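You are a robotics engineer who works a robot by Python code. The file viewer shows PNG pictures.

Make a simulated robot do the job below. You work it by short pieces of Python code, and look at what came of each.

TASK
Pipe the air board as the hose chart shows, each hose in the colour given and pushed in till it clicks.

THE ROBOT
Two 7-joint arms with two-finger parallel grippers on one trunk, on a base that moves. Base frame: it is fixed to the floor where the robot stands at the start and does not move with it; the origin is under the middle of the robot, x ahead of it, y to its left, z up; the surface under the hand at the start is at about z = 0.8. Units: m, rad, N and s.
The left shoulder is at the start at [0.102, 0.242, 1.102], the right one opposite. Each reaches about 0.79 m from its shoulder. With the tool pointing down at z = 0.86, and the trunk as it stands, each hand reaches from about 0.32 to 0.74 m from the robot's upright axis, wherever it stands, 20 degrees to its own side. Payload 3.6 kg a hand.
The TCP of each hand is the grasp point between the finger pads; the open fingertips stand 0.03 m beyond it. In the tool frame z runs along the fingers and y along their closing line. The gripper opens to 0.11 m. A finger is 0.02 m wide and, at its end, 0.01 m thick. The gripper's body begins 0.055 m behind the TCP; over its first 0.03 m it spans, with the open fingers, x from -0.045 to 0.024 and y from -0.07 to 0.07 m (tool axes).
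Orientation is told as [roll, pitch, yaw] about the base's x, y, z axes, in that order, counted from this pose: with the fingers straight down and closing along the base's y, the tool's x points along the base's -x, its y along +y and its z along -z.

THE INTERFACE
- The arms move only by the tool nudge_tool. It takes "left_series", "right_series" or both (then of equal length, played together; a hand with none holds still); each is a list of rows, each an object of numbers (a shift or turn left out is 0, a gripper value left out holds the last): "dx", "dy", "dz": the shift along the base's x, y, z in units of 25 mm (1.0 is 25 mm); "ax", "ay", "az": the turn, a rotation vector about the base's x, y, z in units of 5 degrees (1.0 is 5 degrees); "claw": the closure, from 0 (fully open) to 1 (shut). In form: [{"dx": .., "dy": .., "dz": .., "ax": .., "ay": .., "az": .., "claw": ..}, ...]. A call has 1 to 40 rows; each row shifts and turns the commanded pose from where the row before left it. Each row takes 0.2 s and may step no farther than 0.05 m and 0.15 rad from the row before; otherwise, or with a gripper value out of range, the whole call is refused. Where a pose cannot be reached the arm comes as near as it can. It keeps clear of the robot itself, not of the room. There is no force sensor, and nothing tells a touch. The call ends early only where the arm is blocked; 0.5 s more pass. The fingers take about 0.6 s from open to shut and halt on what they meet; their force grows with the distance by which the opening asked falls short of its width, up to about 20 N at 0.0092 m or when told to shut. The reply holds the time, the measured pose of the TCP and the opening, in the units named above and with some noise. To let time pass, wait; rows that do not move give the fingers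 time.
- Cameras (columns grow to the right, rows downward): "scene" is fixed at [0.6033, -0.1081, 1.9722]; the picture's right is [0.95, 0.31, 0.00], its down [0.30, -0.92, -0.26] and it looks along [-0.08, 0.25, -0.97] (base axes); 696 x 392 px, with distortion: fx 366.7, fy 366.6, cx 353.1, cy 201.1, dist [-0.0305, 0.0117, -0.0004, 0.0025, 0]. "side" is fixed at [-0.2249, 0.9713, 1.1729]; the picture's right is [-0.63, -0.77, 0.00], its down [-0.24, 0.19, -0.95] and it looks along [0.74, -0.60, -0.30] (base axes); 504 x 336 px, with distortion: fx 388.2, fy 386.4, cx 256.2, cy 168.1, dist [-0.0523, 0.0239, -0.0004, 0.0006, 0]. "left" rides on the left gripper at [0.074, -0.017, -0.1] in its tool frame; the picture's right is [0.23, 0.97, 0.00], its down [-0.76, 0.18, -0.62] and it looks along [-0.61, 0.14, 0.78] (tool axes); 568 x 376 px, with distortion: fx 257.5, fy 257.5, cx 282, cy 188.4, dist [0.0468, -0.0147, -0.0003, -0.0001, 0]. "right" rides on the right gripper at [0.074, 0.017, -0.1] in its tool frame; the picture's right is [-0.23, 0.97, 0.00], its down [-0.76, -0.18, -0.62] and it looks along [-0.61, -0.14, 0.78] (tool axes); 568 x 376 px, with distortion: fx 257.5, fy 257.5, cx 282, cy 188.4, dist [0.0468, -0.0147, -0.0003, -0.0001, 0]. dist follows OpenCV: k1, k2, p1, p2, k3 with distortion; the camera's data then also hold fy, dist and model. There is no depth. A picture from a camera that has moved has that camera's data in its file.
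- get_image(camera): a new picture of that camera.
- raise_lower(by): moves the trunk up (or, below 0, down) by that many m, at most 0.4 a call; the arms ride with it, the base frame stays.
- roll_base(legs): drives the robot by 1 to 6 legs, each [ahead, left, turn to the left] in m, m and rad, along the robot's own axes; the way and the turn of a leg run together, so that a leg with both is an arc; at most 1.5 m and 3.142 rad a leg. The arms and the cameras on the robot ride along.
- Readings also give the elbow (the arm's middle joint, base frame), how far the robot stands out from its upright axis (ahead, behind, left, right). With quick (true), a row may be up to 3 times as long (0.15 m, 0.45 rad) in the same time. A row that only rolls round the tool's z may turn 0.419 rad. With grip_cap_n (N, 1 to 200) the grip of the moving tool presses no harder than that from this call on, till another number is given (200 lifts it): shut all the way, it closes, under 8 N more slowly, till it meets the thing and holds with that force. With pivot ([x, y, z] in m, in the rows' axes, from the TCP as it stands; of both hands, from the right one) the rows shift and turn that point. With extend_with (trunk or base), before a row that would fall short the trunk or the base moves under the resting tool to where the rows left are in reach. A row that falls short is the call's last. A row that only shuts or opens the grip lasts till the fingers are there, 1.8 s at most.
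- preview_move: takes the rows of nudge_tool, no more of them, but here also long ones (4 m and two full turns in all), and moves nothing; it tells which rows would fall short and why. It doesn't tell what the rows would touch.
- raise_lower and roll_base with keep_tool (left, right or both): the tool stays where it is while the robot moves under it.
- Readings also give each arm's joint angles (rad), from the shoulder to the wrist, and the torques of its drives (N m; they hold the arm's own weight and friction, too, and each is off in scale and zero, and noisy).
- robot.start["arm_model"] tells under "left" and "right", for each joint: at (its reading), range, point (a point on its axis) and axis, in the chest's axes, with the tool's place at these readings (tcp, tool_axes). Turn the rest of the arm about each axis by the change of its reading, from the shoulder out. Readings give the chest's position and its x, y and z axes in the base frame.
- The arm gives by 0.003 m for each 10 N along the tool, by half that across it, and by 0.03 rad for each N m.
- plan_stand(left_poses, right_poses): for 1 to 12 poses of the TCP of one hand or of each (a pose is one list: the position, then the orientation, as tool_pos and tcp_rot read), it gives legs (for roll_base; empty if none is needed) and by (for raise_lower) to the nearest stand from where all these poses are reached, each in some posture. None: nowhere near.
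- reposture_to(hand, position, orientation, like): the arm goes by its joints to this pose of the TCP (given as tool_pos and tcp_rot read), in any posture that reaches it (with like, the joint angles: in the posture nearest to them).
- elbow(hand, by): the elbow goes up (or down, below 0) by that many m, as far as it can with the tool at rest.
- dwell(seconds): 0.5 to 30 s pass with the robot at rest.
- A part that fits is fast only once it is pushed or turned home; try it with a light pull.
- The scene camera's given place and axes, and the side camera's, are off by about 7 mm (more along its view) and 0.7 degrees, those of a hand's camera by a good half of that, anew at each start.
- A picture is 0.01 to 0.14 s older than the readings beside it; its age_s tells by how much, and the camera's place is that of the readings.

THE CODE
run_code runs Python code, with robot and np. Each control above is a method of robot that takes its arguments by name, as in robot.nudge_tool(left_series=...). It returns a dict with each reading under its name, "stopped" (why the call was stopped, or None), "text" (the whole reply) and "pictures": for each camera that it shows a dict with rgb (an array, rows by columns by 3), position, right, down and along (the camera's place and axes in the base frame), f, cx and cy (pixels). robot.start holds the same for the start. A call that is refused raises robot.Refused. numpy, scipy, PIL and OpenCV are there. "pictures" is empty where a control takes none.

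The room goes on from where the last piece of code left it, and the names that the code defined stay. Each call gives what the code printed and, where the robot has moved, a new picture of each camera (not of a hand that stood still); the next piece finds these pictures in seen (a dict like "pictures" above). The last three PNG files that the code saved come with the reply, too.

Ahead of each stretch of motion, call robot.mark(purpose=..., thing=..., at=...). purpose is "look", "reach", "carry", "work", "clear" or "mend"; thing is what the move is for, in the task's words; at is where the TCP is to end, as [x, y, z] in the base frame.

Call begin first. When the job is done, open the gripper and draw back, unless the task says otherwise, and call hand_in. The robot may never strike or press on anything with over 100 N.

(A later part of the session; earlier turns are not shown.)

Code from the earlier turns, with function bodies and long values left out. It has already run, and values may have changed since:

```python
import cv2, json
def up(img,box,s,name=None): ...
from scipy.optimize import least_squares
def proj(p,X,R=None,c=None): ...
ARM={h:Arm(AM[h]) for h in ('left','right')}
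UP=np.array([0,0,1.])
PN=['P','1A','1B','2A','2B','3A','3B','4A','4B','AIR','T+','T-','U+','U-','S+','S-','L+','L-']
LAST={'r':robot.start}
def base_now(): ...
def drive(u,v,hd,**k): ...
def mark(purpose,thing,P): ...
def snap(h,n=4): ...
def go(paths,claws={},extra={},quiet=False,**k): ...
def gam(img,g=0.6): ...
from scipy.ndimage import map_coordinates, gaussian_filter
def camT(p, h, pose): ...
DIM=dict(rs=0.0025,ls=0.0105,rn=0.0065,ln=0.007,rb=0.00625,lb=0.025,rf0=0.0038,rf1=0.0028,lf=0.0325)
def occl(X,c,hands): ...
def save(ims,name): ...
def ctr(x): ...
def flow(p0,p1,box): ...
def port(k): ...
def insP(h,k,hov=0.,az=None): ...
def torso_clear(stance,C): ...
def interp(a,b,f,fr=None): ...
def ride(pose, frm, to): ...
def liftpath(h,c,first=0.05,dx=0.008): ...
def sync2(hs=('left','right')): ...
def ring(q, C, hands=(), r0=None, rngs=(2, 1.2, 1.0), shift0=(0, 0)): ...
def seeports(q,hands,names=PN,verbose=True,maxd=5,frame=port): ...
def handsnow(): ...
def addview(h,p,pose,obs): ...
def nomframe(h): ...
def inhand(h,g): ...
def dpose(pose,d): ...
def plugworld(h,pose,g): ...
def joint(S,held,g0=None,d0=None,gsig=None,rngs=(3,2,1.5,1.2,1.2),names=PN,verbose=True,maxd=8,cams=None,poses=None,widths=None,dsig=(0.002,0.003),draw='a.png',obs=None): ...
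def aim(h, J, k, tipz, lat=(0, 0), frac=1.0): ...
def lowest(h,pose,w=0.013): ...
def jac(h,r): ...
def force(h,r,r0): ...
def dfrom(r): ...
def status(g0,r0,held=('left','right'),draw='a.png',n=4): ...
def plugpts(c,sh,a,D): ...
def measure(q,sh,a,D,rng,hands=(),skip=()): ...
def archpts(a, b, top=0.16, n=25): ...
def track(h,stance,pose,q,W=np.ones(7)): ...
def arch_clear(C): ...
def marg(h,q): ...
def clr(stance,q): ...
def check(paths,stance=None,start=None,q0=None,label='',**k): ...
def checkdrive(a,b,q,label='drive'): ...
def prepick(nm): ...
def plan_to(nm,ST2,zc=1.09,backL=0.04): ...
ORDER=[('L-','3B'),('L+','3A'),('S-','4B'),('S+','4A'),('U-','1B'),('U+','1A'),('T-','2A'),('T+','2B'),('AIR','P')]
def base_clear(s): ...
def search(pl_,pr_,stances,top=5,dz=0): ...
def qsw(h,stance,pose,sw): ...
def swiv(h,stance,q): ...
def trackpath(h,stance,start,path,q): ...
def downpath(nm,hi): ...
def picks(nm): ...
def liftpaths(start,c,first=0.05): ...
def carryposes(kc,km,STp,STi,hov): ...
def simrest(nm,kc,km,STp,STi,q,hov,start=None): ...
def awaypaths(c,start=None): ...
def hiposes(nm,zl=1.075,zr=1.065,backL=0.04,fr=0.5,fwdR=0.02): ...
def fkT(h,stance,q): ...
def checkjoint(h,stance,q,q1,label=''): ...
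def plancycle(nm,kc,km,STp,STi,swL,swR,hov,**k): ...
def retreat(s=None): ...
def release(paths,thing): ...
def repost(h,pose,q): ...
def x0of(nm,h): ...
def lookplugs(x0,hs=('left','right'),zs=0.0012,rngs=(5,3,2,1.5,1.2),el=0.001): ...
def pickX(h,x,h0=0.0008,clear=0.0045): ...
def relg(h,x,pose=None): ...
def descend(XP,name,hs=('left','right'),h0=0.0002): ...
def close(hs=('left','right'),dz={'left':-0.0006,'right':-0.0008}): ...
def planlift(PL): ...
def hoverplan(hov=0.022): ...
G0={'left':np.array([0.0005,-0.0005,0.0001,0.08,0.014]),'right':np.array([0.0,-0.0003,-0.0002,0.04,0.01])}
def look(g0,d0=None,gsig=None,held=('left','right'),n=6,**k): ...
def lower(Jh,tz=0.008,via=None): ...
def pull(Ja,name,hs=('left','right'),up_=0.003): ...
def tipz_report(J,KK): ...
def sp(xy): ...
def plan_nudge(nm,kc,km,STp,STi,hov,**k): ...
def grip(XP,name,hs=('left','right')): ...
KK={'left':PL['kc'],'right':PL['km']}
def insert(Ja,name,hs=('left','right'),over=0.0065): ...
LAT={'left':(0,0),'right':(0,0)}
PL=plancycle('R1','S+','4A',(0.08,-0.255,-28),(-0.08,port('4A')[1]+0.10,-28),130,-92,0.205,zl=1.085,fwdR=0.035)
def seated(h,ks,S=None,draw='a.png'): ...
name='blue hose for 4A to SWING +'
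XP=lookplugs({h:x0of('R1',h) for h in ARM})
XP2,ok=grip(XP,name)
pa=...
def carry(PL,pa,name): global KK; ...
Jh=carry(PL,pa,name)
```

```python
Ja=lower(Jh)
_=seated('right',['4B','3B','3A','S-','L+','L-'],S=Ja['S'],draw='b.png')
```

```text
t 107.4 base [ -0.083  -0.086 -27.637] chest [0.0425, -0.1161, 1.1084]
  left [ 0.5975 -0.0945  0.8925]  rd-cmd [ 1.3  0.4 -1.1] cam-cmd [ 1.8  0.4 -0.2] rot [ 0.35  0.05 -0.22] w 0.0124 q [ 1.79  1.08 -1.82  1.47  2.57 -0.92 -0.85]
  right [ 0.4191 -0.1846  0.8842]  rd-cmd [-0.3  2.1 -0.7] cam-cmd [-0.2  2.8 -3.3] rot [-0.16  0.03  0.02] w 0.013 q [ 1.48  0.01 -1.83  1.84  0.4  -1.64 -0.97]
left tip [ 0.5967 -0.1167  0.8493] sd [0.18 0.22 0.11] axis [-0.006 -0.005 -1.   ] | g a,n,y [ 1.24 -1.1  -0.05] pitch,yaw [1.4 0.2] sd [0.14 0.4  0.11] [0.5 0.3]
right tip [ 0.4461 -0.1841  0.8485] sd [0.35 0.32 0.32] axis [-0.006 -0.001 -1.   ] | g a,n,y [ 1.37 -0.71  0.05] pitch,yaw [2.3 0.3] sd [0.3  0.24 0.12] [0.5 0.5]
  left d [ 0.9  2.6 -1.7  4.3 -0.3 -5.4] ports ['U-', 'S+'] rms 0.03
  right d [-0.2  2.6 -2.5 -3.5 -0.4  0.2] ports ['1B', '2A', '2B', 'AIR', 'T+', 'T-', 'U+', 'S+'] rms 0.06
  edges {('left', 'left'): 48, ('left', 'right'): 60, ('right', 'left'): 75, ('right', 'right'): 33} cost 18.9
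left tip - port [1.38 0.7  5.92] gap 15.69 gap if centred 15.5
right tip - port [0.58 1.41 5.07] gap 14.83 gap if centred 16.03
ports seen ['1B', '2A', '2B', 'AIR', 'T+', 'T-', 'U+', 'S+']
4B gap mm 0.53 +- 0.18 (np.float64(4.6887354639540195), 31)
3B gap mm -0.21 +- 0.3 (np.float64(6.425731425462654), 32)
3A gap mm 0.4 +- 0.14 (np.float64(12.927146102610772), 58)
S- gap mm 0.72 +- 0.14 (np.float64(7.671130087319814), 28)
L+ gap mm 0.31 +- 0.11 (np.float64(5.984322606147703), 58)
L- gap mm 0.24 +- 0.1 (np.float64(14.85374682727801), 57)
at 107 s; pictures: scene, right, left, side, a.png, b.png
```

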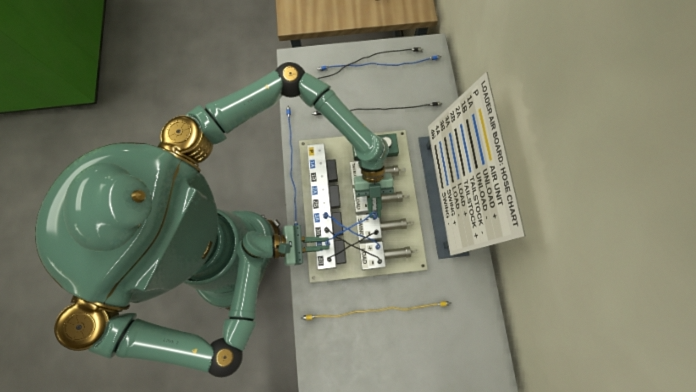

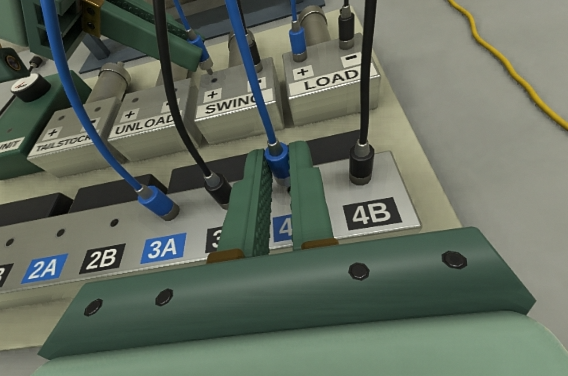

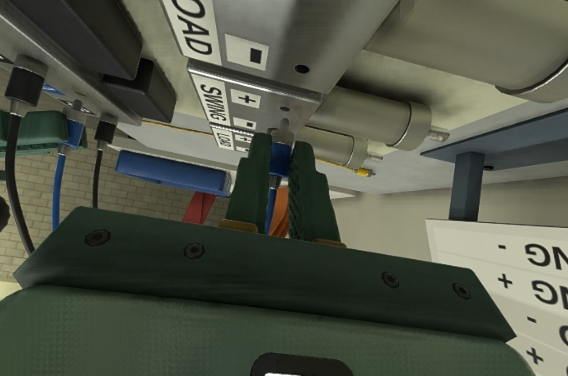

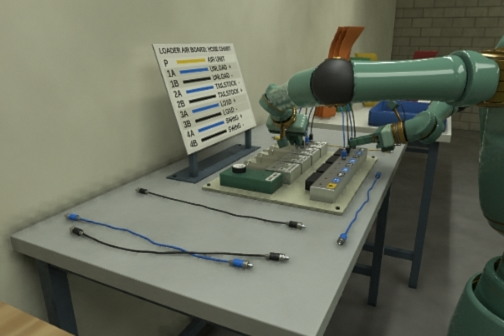

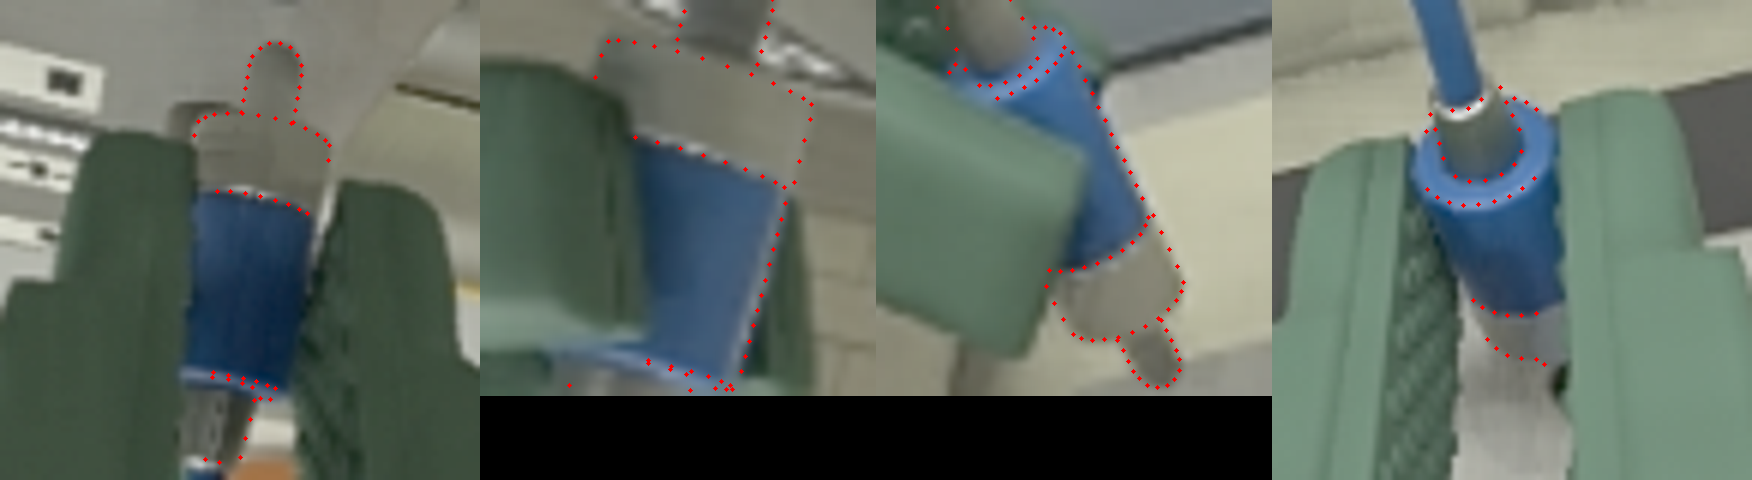

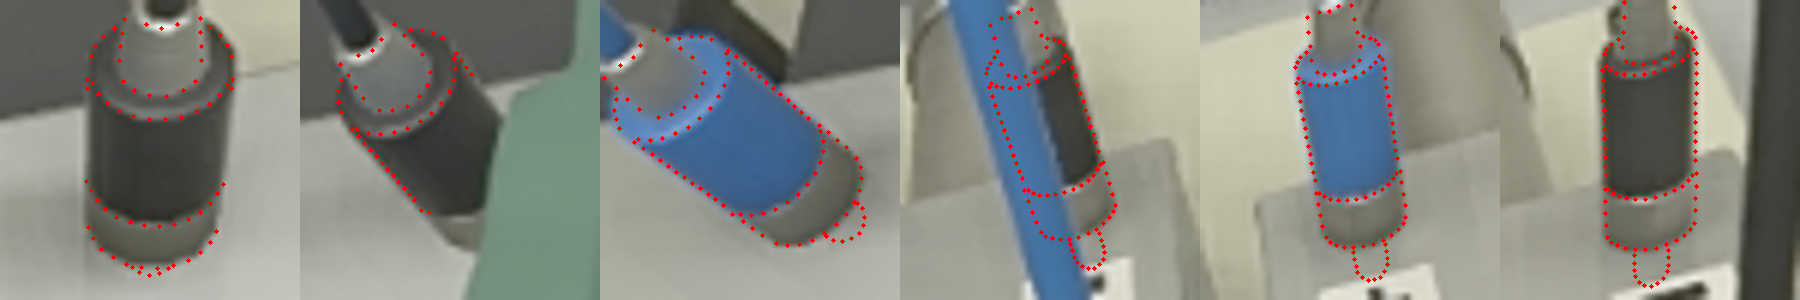

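```python
Jp=insert(Ja,name,over=0.0065)
if all(Jp['pw'][h][0][2]-port(KK[h])[2]<0.004 for h in ARM):
    r=go({h:[aim(h,Ja,KK[h],-DIM['ls']-0.0105,LAT[h])] for h in ARM},vm=0.003)
    Jp2=status(Ja['g'],Ja['r'],draw='b.png')
```

```text
left entry: lag mm 2.7 force [-0.3  1.3  3.2]
right entry: lag mm 2.2 force [-1.2 -0.8  4.7]
t 110.0 base [ -0.083  -0.086 -27.637] chest [0.0416, -0.1146, 1.1088]
  left [ 0.5942 -0.0955  0.8762]  rd-cmd [-0.4  0.3  4.7] cam-cmd [-0.1  1.7  5.6] rot [-0.72 -0.39  0.03] w 0.0124 q [ 1.74  1.08 -1.8   1.46  2.57 -0.87 -0.9 ]
  right [ 0.4169 -0.1868  0.8687]  rd-cmd [-1.8  1.4  5.3] cam-cmd [-1.1  2.2  2.6] rot [ 0.1  -0.97  0.17] w 0.013 q [ 1.45  0.02 -1.86  1.81  0.32 -1.61 -0.94]
left tip [ 0.5954 -0.1172  0.834 ] sd [0.29 0.41 0.15] axis [ 0.008 -0.014 -1.   ] | g a,n,y [ 1.17 -1.26  0.11] pitch,yaw [1.6 0.3] sd [0.15 0.39 0.15] [0.9 0.4]
right tip [ 0.4455 -0.1858  0.834 ] sd [0.47 0.41 0.42] axis [ 0.02   0.001 -1.   ] | g a,n,y [ 1.33 -0.81  0.05] pitch,yaw [2.2 0.6] sd [0.38 0.32 0.15] [0.6 0.5]
  left d [  0.4   3.6   4.7 -12.9  -6.3  -1.6] ports ['U-'] rms 0.02
  right d [ -1.    2.1   3.7   3.1 -19.    2.3] ports ['2A', '2B', 'T+', 'T-', 'U+', 'U-'] rms 0.06
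  edges {('left', 'left'): 22, ('left', 'right'): 36, ('right', 'left'): 47, ('right', 'right'): 27} cost 13.2
left tip - port [ 0.13  0.12 -9.42] gap 0.34 gap if centred 0.27
right tip - port [-0.07 -0.28 -9.46] gap 0.3 gap if centred -0.1
left force on hand [1.9 0.2 9.3]
right force on hand [ 0.4  1.  10.7]
t 110.6 base [ -0.083  -0.086 -27.637] chest [0.0406, -0.1162, 1.1088]
  left [ 0.594  -0.0954  0.8761]  rd-cmd [-0.6  0.4  8.6] cam-cmd [ 0.7  1.1 10.7] rot [-0.95 -0.44  0.07] w 0.0124 q [ 1.73  1.08 -1.79  1.46  2.57 -0.87 -0.91]
  right [ 0.4166 -0.1866  0.8685]  rd-cmd [-2.   1.6  9.1] cam-cmd [-1.3  2.5  6.8] rot [-0.18 -1.46  0.08] w 0.0129 q [ 1.44  0.01 -1.87  1.8   0.31 -1.62 -0.94]
left tip [ 0.5954 -0.1174  0.8339] sd [0.28 0.41 0.15] axis [ 0.01  -0.021 -1.   ] | g a,n,y [ 1.13 -1.24  0.1 ] pitch,yaw [1.4 0.3] sd [0.15 0.39 0.15] [0.9 0.4]
right tip [ 0.4455 -0.1859  0.834 ] sd [0.46 0.42 0.42] axis [ 0.028 -0.002 -1.   ] | g a,n,y [ 1.18 -0.7   0.05] pitch,yaw [2.1 0.5] sd [0.38 0.31 0.14] [0.6 0.5]
  left d [  0.3   3.6   8.5 -16.4  -8.4  -1.4] ports ['U-'] rms 0.02
  right d [ -1.1   2.2   7.4  -1.8 -25.2   1.7] ports ['2A', '2B', 'T+', 'T-', 'U+', 'U-'] rms 0.09
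  edges {('left', 'left'): 22, ('left', 'right'): 36, ('right', 'left'): 49, ('right', 'right'): 27} cost 15.8
left tip - port [ 0.09 -0.05 -9.47] gap 0.29 gap if centred 0.24
right tip - port [-0.07 -0.33 -9.44] gap 0.33 gap if centred -0.16
left force on hand [ 1.9  2.1 16.1]
right force on hand [-0.8 -2.1 18.7]
at 111 s; pictures: scene, right, left, side, a.png, b.png
```

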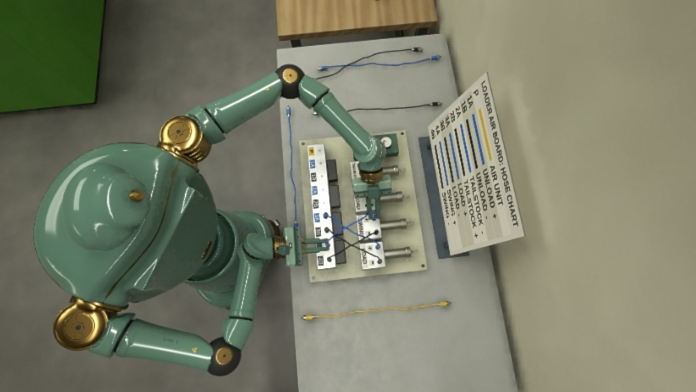

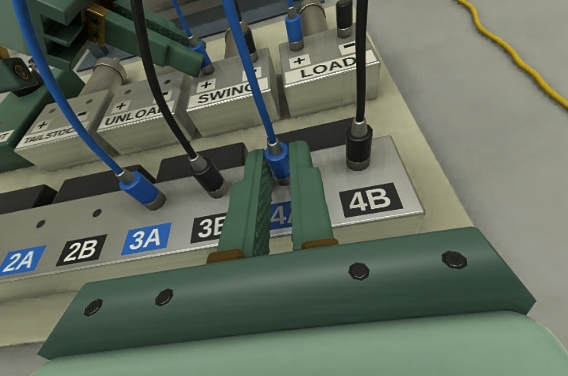

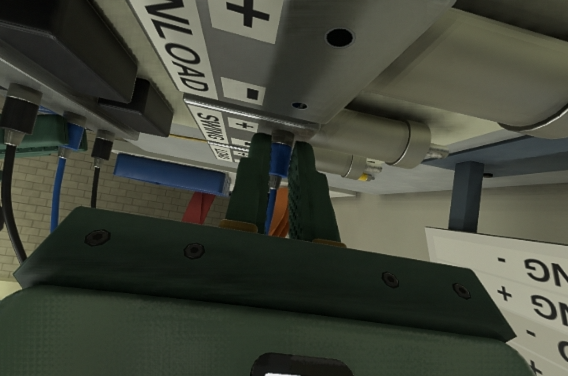

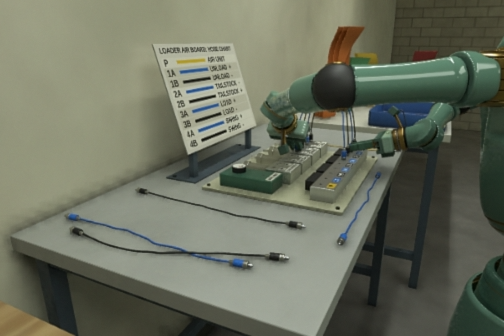

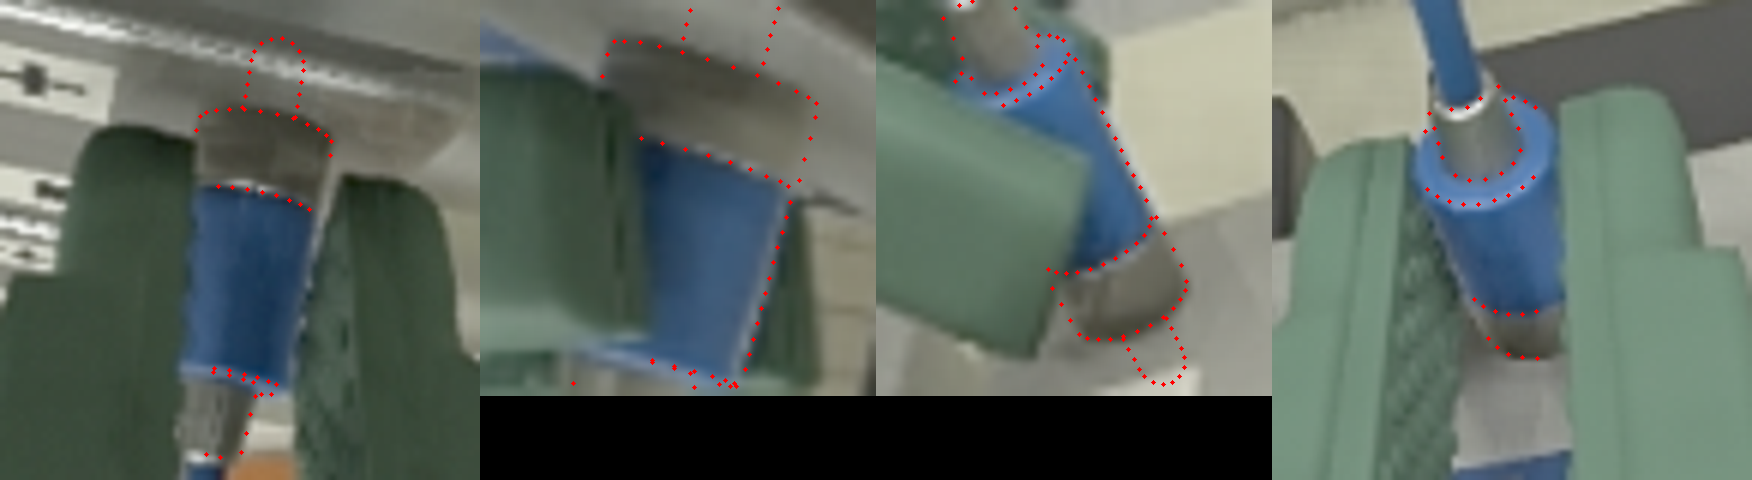

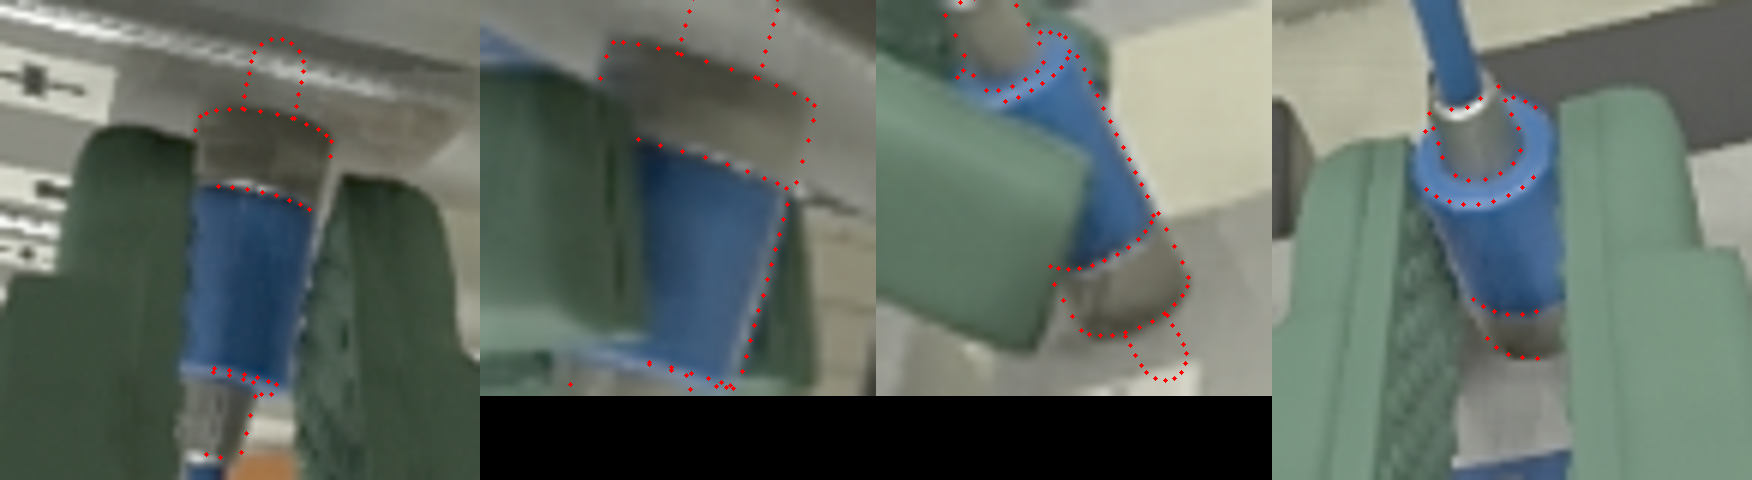

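```python
Jq=pull(Ja,name,up_=0.0035)
DONE=ORDER[:4]
res=search(picks('L4')['left'],picks('L4')['right'],[(u,0.42+dv,hd) for u in (0.0,0.03) for dv in (0.04,0.08,0.12,0.16) for hd in (-16,-22,-27.6)],top=6)
PL=plan_nudge('L4','U-','1B',(0.03,0.52,-20),(-0.08,port('1B')[1]+0.085,-20),0.15,zl=0.98,zr=0.97,fr=0.6,backL=0.05)
```

```text
t 111.5 base [ -0.083  -0.086 -27.637] chest [0.0445, -0.1129, 1.1073]
  left [ 0.5941 -0.0944  0.8769]  rd-cmd [-0.4  1.4 -4.6] cam-cmd [ 0.2  0.2 -2.7] rot [ 0.26  0.21 -0.46] w 0.0124 q [ 1.79  1.08 -1.85  1.47  2.58 -0.88 -0.89]
  right [ 0.4186 -0.186   0.8705]  rd-cmd [-0.1  2.1 -2.9] cam-cmd [ 0.1  2.7 -5.4] rot [0.23 0.87 0.35] w 0.013 q [ 1.46  0.02 -1.84  1.83  0.37 -1.62 -0.96]
left tip [ 0.5955 -0.1172  0.834 ] sd [0.3  0.4  0.13] axis [-0.001  0.005 -1.   ] | g a,n,y [ 1.16 -1.31  0.14] pitch,yaw [1.6 0.4] sd [0.13 0.32 0.15] [0.8 0.4]
right tip [ 0.4452 -0.186   0.8348] sd [0.37 0.41 0.4 ] axis [-0.017  0.002 -1.   ] | g a,n,y [ 1.38 -0.79  0.05] pitch,yaw [2.5 0.6] sd [0.32 0.26 0.14] [0.6 0.5]
  left d [ 1.   2.9 -4.9  5.1  4.  -8. ] ports ['U+', 'U-'] rms 0.04
  right d [ 0.   1.9 -4.5  2.9 13.3  5.7] ports ['2A', '2B', 'T-', 'U+', 'U-'] rms 0.07
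  edges {('left', 'left'): 22, ('left', 'right'): 45, ('right', 'left'): 48, ('right', 'right'): 32} cost 18.3
left tip - port [ 0.18  0.2  -9.45] gap 0.31 gap if centred 0.27
right tip - port [-0.31 -0.45 -8.65] gap 1.11 gap if centred 0.79
left force on hand [-2.6  0.6 -6.6]
right force on hand [-0.1  2.3 -8.2]
0.07 [  0.03   0.54 -16.  ] L,R,arms [0.082 0.07  0.082] sw [ 100. -100.] [ 1.63  0.35 -1.76  1.04  1.05 -1.05 -1.57] [ 1.68  0.1  -1.72  1.5   2.39 -1.99 -1.59] elbows [0.5  0.74 1.05] [0.36 0.19 1.06]
0.069 [  0.03   0.58 -22.  ] L,R,arms [0.092 0.069 0.083] sw [110. -90.] [ 1.73  0.4  -1.95  1.11  1.11 -1.04 -1.41] [ 1.57  0.06 -1.57  1.41  2.38 -2.22 -1.57] elbows [0.53 0.74 1.07] [0.32 0.21 1.03]
0.06 [  0.03   0.5  -16.  ] L,R,arms [0.091 0.06  0.08 ] sw [110. -90.] [ 1.74  0.44 -1.96  1.16  1.09 -0.95 -1.5 ] [ 1.57 -0.   -1.57  1.42  2.37 -2.16 -1.44] elbows [0.51 0.73 1.07] [0.36 0.19 1.03]
0.059 [  0.03   0.58 -16.  ] L,R,arms [0.059 0.072 0.081] sw [ 90. -90.] [ 1.55  0.22 -1.58  0.89  0.98 -1.11 -1.65] [ 1.57  0.22 -1.57  1.56  2.38 -2.18 -1.51] elbows [0.5  0.74 1.02] [0.34 0.2  1.03]
0.058 [  0.     0.58 -22.  ] L,R,arms [0.059 0.058 0.079] sw [ 90. -90.] [ 1.55  0.35 -1.57  0.89  1.   -1.07 -1.69] [ 1.58 -0.01 -1.56  1.24  2.37 -2.24 -1.67] elbows [0.49 0.73 1.03] [0.3  0.23 1.03]
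0.053 [  0.03   0.54 -22.  ] L,R,arms [0.093 0.053 0.083] sw [100. -90.] [ 1.65  0.55 -1.78  1.23  1.02 -1.1  -1.46] [ 1.57 -0.05 -1.57  1.35  2.38 -2.21 -1.54] elbows [0.52 0.75 1.05] [0.33 0.21 1.03]
{'left': array([ 0.621, -0.189,  0.98 ]), 'right': array([ 0.332, -0.241,  0.97 ])}
away 19 rows; arms,chart,archL,archR,torso,mL,mR [ 0.067  0.128 -0.023  0.008  0.017  0.271  0.35 ] at [18  0 18  0  4  0  6] end [ 0.067  0.162 -0.023  0.093  0.103  0.601  0.494]
drive [ 0.067  0.103 -0.023  0.064  0.103  0.601  0.494]
down 8 rows; arms,chart,archL,archR,torso,mL,mR [0.066 0.269 0.56  0.245 0.11  0.562 0.348] at [1 7 2 0 0 7 5] end [0.083 0.269 0.564 0.266 0.167 0.562 0.348]
[111, -85] {'left': array([ 1.7684,  0.5072, -2.0033,  1.2243,  1.0774, -0.9782, -1.4152]), 'right': array([ 1.5105, -0.0536, -1.505 ,  1.3594,  2.3687, -2.292 , -1.4367])}
lift 19 rows; arms,chart,archL,archR,torso,mL,mR [0.071 0.195 0.451 0.231 0.049 0.376 0.343] at [ 1 18 18 18 18 18  0] end [0.072 0.195 0.451 0.231 0.049 0.376 0.431]
drive [0.072 0.122 0.051 0.122 0.049 0.376 0.431]
ins 5 rows; arms,chart,archL,archR,torso,mL,mR [0.072 0.121 0.034 0.089 0.052 0.398 0.438] at [4 4 3 3 0 0 0] end [0.072 0.121 0.036 0.09  0.073 0.496 0.524]
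ins sw [94, -91] [ 1.67  0.39 -1.64  1.    2.37 -0.94 -0.64] [ 1.4   0.12 -1.79  1.92  0.43 -1.79 -0.94]
at 111 s; pictures: scene, side, b.png
```

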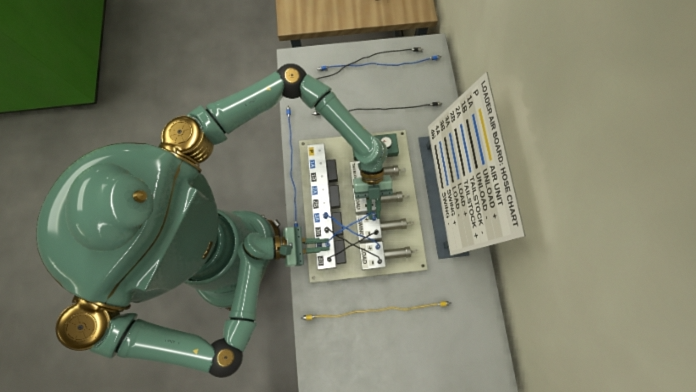

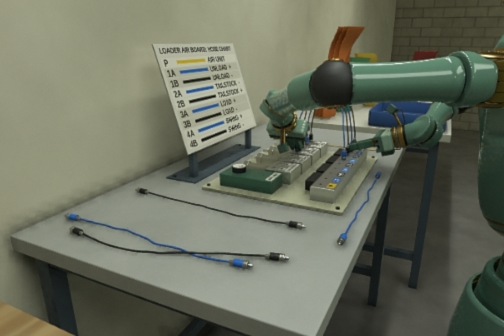

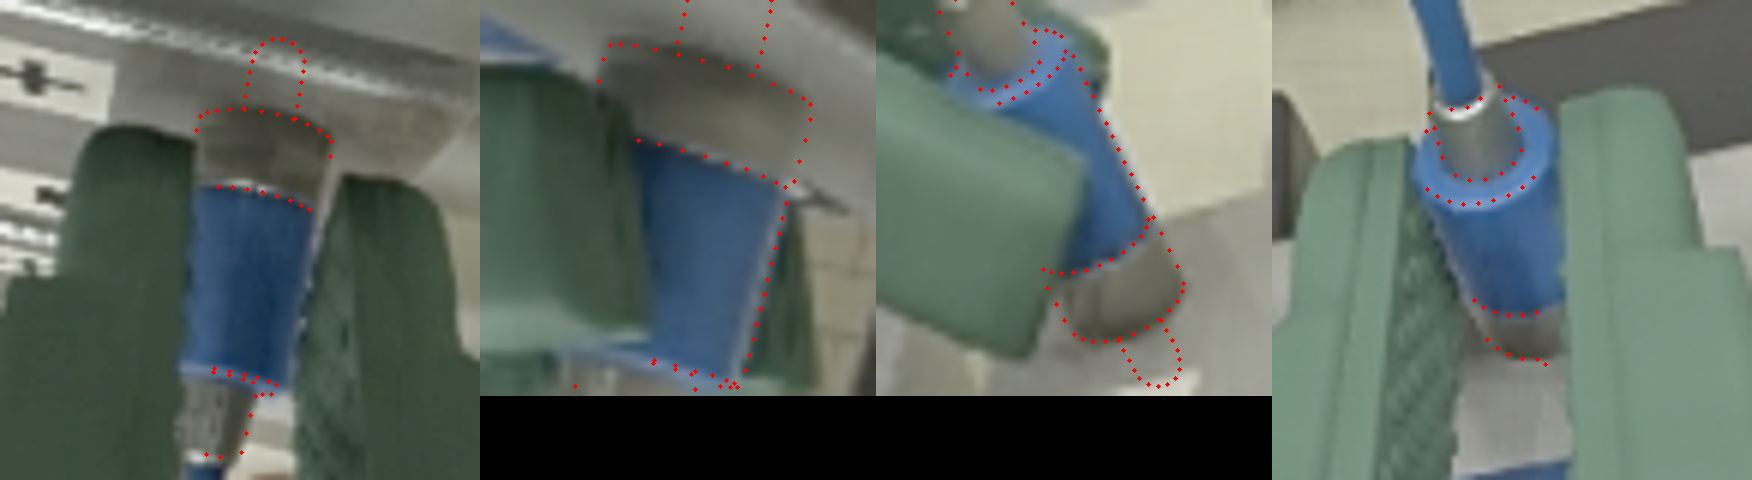

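```python
def relmotion(JA,JB,h,pts,half=10,verbose=True):
    # rigid motion of hand h between two stops, from patches at known points; returns the shift of the plug's collar
    qa,qb=JA['Q'][h],JB['Q'][h]; a=gaussian_filter(qa['rgbf'].mean(2),0.7).astype(np.float32); b=gaussian_filter(qb['rgbf'].mean(2),0.7).astype(np.float32); X=[];U=[]
    for P_ in pts:
        u=proj(qa,P_)[0]; w=proj(qb,P_)[0]; x0,y0=int(u[0])-half,int(u[1])-half
        if x0<2 or y0<2 or x0+2*half>566 or y0+2*half>374: continue
        W=np.array([[1,0,x0+w[0]-u[0]],[0,1,y0+w[1]-u[1]]],np.float32)
        try: cc,W=cv2.findTransformECC(a[y0:y0+2*half,x0:x0+2*half],b,W,cv2.MOTION_EUCLIDEAN,(3,100,1e-6),None,1)
        except cv2.error: continue
        if cc>0.97: X.append(P_); U.append(W@[u[0]-x0,u[1]-y0,1])
    X=np.array(X);U=np.array(U); pa_=JA['pose'][h]
    o=least_squares(lambda d:(proj(camT(qa,h,dpose(pa_,d)),X)-U).ravel(),np.zeros(6),x_scale=0.001,loss='soft_l1',f_scale=0.15)
    s0=plugworld(h,pa_,JA['g'][h])[0]; s1=plugworld(h,dpose(pa_,o.x),JA['g'][h])[0]
    print(h,len(X),'patches rms',np.sqrt(np.mean(o.fun**2)).round(2),'rot mrad',(o.x[3:]*1000).round(1),'collar moved mm',((s1-s0)*1000).round(2))
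    return s1-s0
def marks():
    out=[]
    for k in PN:
        p=port(k); i=PN.index(k)
        out+=[p+[-0.027,0,0]] if i<9 else [p+[-0.02,0,0]]
        used=any(k in d for d in DONE); out.append(p+UP*(0.008 if used else 0))
    return out
def vismarks(J,h):
    hd=[(J['pose'][c],0.013) for c in ARM]; out=[]
    for p in marks():
        if occl(p+np.array([[0,0,0],[.008,0,0],[-.008,0,0],[0,.008,0],[0,-.008,0]]),J['Q'][h]['position'],hd).all() and (p-J['Q'][h]['position'])@J['Q'][h]['along']>0.05: out.append(p)
    return out
print('in-hand flow',flow(Jp2['S']['right'],Jq['S']['right'],(268,140,288,176)))
relmotion(Jp,Jp2,'right',vismarks(Jp,'right')); relmotion(Jp2,Jq,'right',vismarks(Jp2,'right'))
save([np.array(up(gam(J['S']['left']['rgb']),(40,95,125,170),9)) for J in (Jp2,Jq)],'a.png')
save([np.array(up(gam(J['S']['right']['rgb']),(190,120,390,230),4)) for J in (Jp2,Jq)],'b.png')
```

```text
in-hand flow [0.019  0.0427]
right 23 patches rms 0.24 rot mrad [-4.9 -6.4 -0.8] collar moved mm [ 0.04  0.02 -0.18]
right 19 patches rms 0.19 rot mrad [ 3.4 38.1  3.3] collar moved mm [ 0.15 -0.01  1.02]
at 111 s; pictures: a.png, b.png
```

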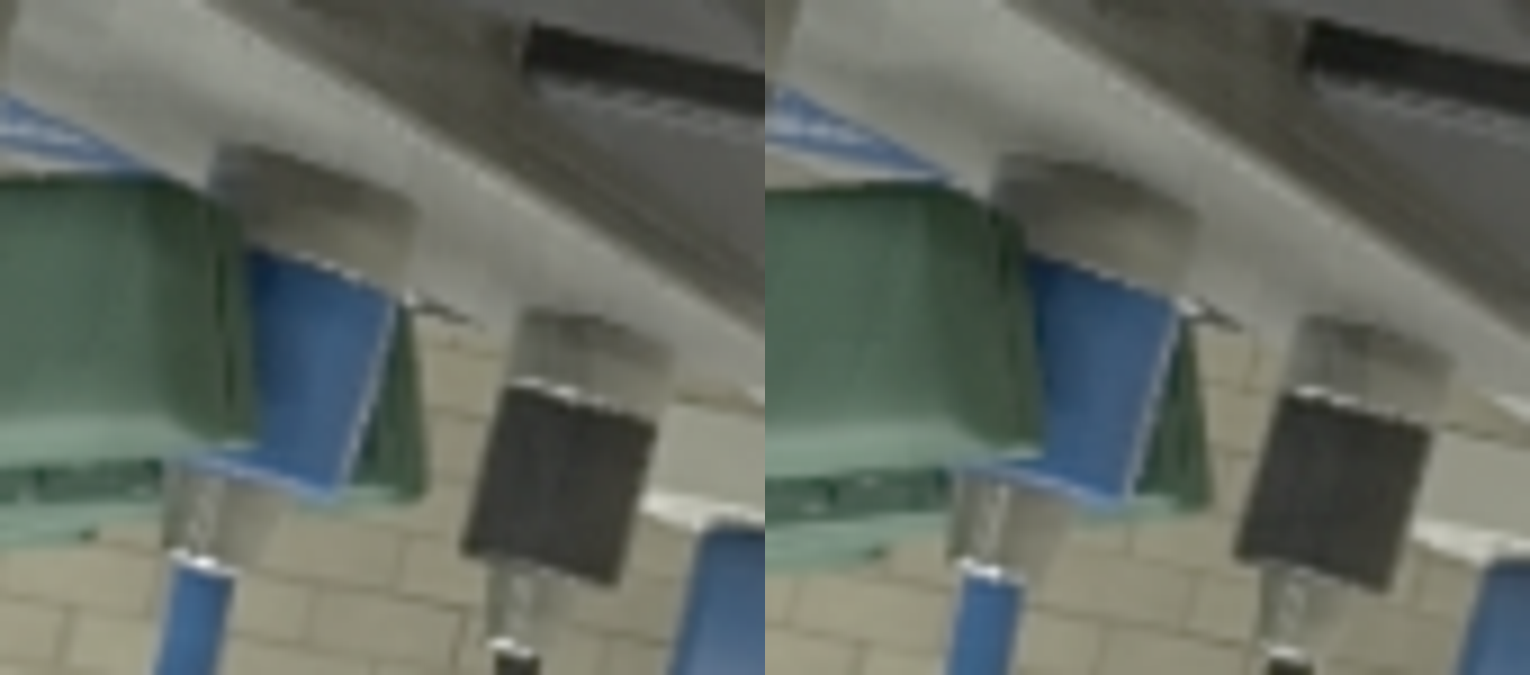

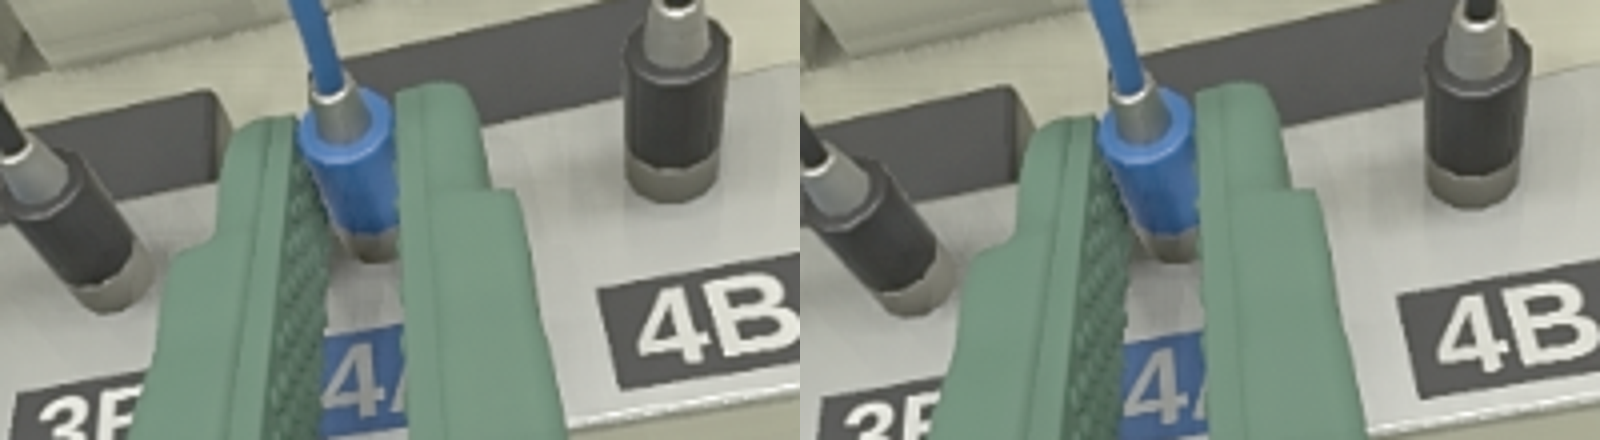

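```python
Jq2=pull(Ja,name,up_=0.0055)
relmotion(Jq,Jq2,'right',vismarks(Jq,'right'))
```

```text
t 112.3 base [ -0.083  -0.086 -27.637] chest [0.0444, -0.1127, 1.1078]
  left [ 0.5954 -0.0952  0.8793]  rd-cmd [ 0.8  0.6 -4.2] cam-cmd [ 0.1  0.8 -1.7] rot [ 0.4   0.24 -0.32] w 0.0124 q [ 1.79  1.08 -1.86  1.47  2.57 -0.88 -0.88]
  right [ 0.4191 -0.1849  0.8711]  rd-cmd [ 0.4  3.2 -4.3] cam-cmd [ 0.   1.9 -4.3] rot [0.08 0.84 0.23] w 0.0129 q [ 1.46  0.02 -1.84  1.83  0.37 -1.62 -0.97]
left tip [ 0.5954 -0.1173  0.8366] sd [0.29 0.38 0.12] axis [-0.002  0.001 -1.   ] | g a,n,y [ 1.23 -1.29  0.1 ] pitch,yaw [1.5 0.3] sd [0.14 0.38 0.15] [0.8 0.4]
right tip [ 0.4449 -0.1859  0.8369] sd [0.42 0.41 0.4 ] axis [-0.012  0.003 -1.   ] | g a,n,y [ 0.93 -0.43  0.15] pitch,yaw [2.1 0.5] sd [0.34 0.28 0.13] [0.6 0.5]
  left d [ 1.   2.9 -4.3  3.4  4.2 -8.8] ports ['U-', 'S+'] rms 0.14
  right d [-0.1  2.1 -4.8  1.8 13.6  4.3] ports ['2A', '2B', 'T-', 'U+', 'U-'] rms 0.03
  edges {('left', 'left'): 30, ('left', 'right'): 47, ('right', 'left'): 54, ('right', 'right'): 32} cost 19.1
left tip - port [ 0.05  0.05 -6.84] gap 2.92 gap if centred 2.91
right tip - port [-0.67 -0.37 -6.49] gap 3.27 gap if centred 2.43
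left force on hand [ -1.   -0.  -10.6]
right force on hand [ 3.1  4.1 -9.9]
right 24 patches rms 0.17 rot mrad [-0.1  1.3  0.4] collar moved mm [ 0.06 -0.06  1.69]
at 112 s; pictures: scene, side, b.png
```

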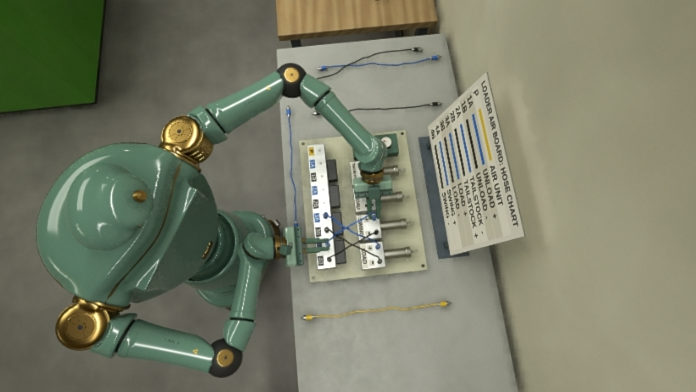

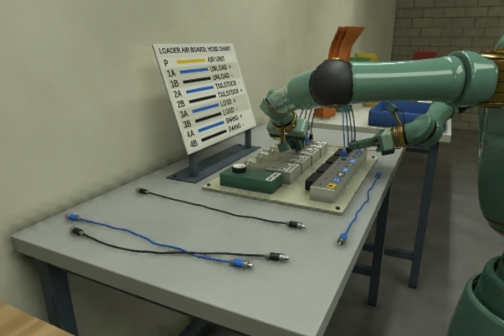

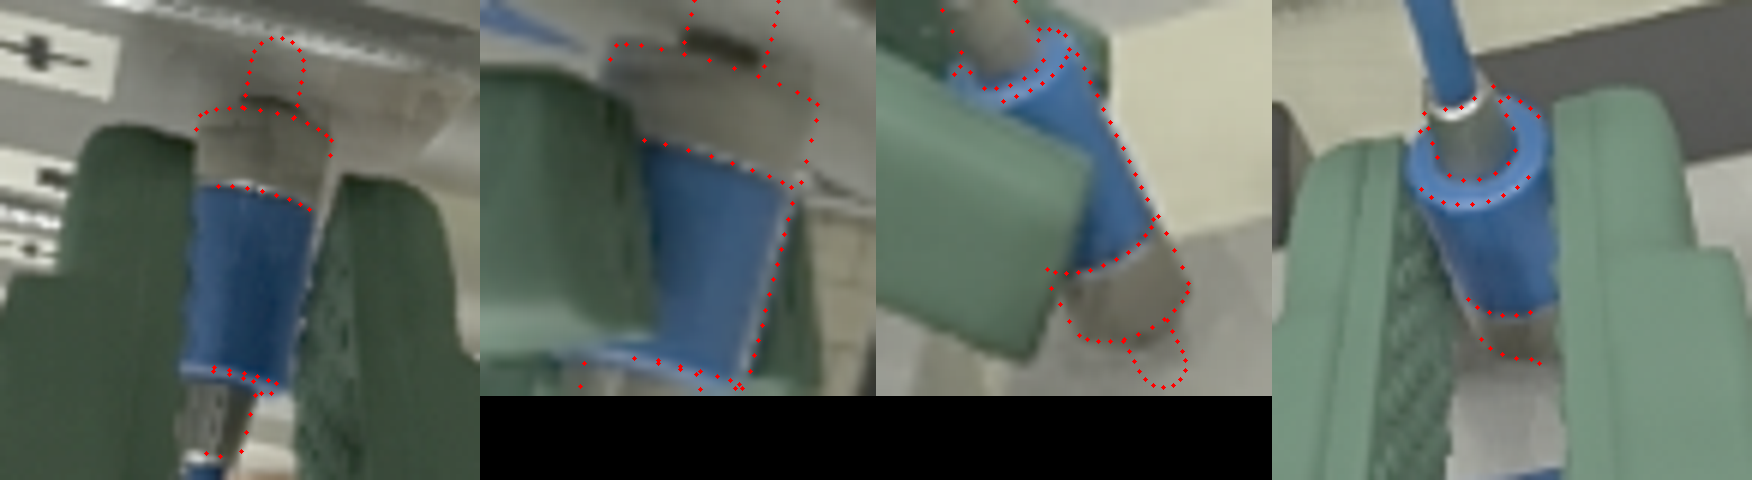

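```python
mark('mend',name,aim('right',Ja,'4A',0.004)[0])
PROF=[]
def stepto(z,nmin=1):
    r=go({h:[aim(h,Ja,KK[h],-DIM['ls']+z,LAT[h])] for h in ARM},nmin=nmin,vm=0.004,quiet=True)
    S={c:snap(c,3) for c in ARM}
    J=joint(S,['left','right'],g0=Ja['g'],d0=dfrom(r),gsig={h:np.array([0.001,0.0003,0.0003,0.02,0.01]) for h in ARM},draw=None,dsig=(0.002,0.004),verbose=False); J['S']=S
    s=f'cmd {z*1000:5.1f}'
    for h in ARM:
        gap=(J['pw'][h][0][2]-port(KK[h])[2])*1000; s+=f" | {h} gap {gap:5.2f} lag {gap-z*1000:5.2f} F {force(h,r,Ja['r'])[2]:5.1f} rot {J['d'][h][3 if h=='left' else 4]*1000:6.1f} a {J['g'][h][0]*1000:.2f}"
    print(s); PROF.append((z,J,r)); return J
for z in (0.0072,0.009,0.0115,0.016): J=stepto(z)
```

```text
cmd   7.2 | left gap  7.74 lag  0.54 F   1.7 rot   -6.8 a 1.16 | right gap  9.63 lag  2.43 F   1.1 rot   -1.4 a 1.43
cmd   9.0 | left gap  7.79 lag -1.21 F  -1.3 rot   -3.5 a 1.15 | right gap 10.45 lag  1.45 F  -0.2 rot   -0.4 a 1.35
cmd  11.5 | left gap 11.99 lag  0.49 F   0.0 rot   -1.0 a 1.16 | right gap 13.85 lag  2.35 F   1.1 rot   -0.7 a 1.54
cmd  16.0 | left gap 17.06 lag  1.06 F  -0.6 rot   -2.0 a 1.17 | right gap 18.49 lag  2.49 F   0.3 rot    0.1 a 1.62
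at 116 s; pictures: scene, right, left, side
```

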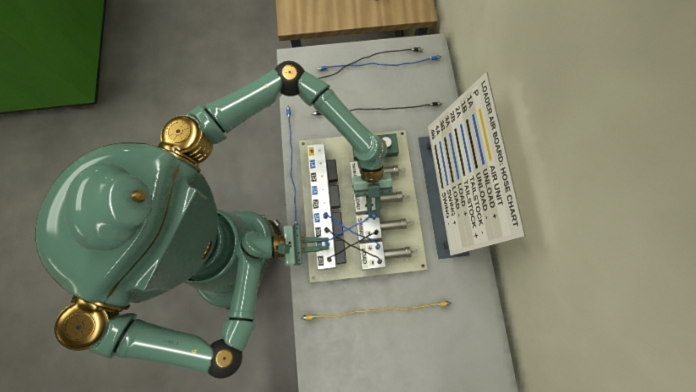

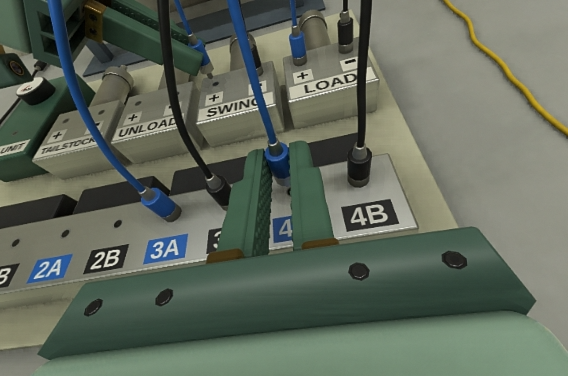

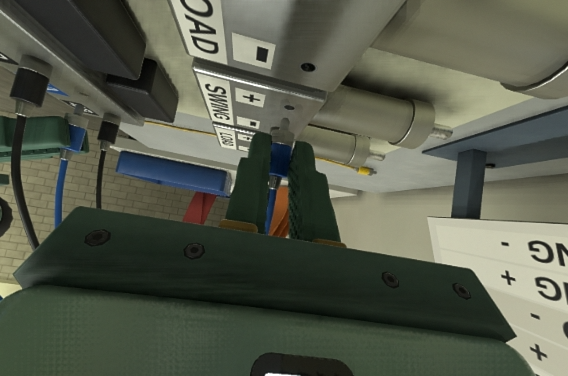

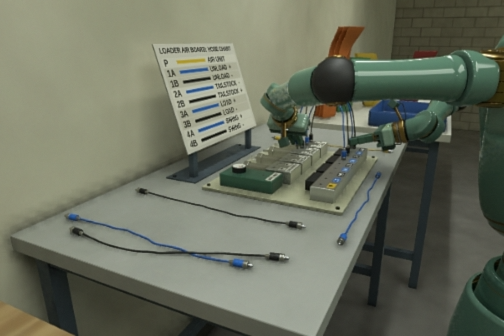

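```python
Ja=look(Ja['g'],d0=PROF[-1][1]['d']); Ja['r']=LAST['r']
mark('work',name,aim('right',Ja,'4A',-DIM['ls'])[0])
go({h:[aim(h,Ja,KK[h],0.002)] for h in ARM},vm=0.003,quiet=True)
for z in (0.001,-0.001,-0.0025,-0.004,-0.007): J=stepto(z)
```

```text
left tip [ 0.5943 -0.1161  0.8507] sd [0.19 0.22 0.11] axis [-0.003  0.029 -1.   ] | g a,n,y [ 1.18 -1.06  0.06] pitch,yaw [3.5 0. ] sd [0.13 0.36 0.12] [0.5 0.4]
right tip [ 0.4454 -0.1852  0.8521] sd [0.28 0.33 0.16] axis [ 0.007  0.007 -1.   ] | g a,n,y [ 1.65 -0.88  0.05] pitch,yaw [1.9 0. ] sd [0.18 0.16 0.12] [0.5 0.5]
  left d [-0.2  3.2 -0.9 -3.  -0.3 -4.7] ports ['4A', 'U-', 'S+'] rms 0.1
  right d [-0.7  2.7  0.2 -1.7 -0.   1.9] ports ['1B', '2A', '2B', 'AIR', 'T+', 'T-', 'U+', 'S+'] rms 0.11
  edges {('left', 'left'): 47, ('left', 'right'): 61, ('right', 'left'): 77, ('right', 'right'): 33} cost 26.0
left tip - port [-0.97  1.25  7.28] gap 17.04 gap if centred 16.71
right tip - port [-0.14  0.35  8.67] gap 18.43 gap if centred 18.24
cmd   1.0 | left gap  5.10 lag  4.10 F   5.9 rot  -10.9 a 1.27 | right gap  4.80 lag  3.80 F  10.6 rot  -13.7 a 1.56
cmd  -1.0 | left gap  4.69 lag  5.69 F   8.0 rot  -14.1 a 1.20 | right gap  3.97 lag  4.97 F  13.1 rot  -17.4 a 1.47
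cmd  -2.5 | left gap  4.07 lag  6.57 F   9.2 rot  -15.2 a 1.21 | right gap  2.05 lag  4.55 F   9.8 rot  -14.1 a 1.47
cmd  -4.0 | left gap  1.18 lag  5.18 F   7.6 rot  -12.3 a 1.24 | right gap  0.55 lag  4.55 F   9.6 rot  -14.0 a 1.42
cmd  -7.0 | left gap  0.24 lag  7.24 F   9.9 rot  -13.5 a 1.16 | right gap  0.36 lag  7.36 F  16.2 rot  -18.1 a 1.46
at 120 s; pictures: scene, right, left, side, a.png
```

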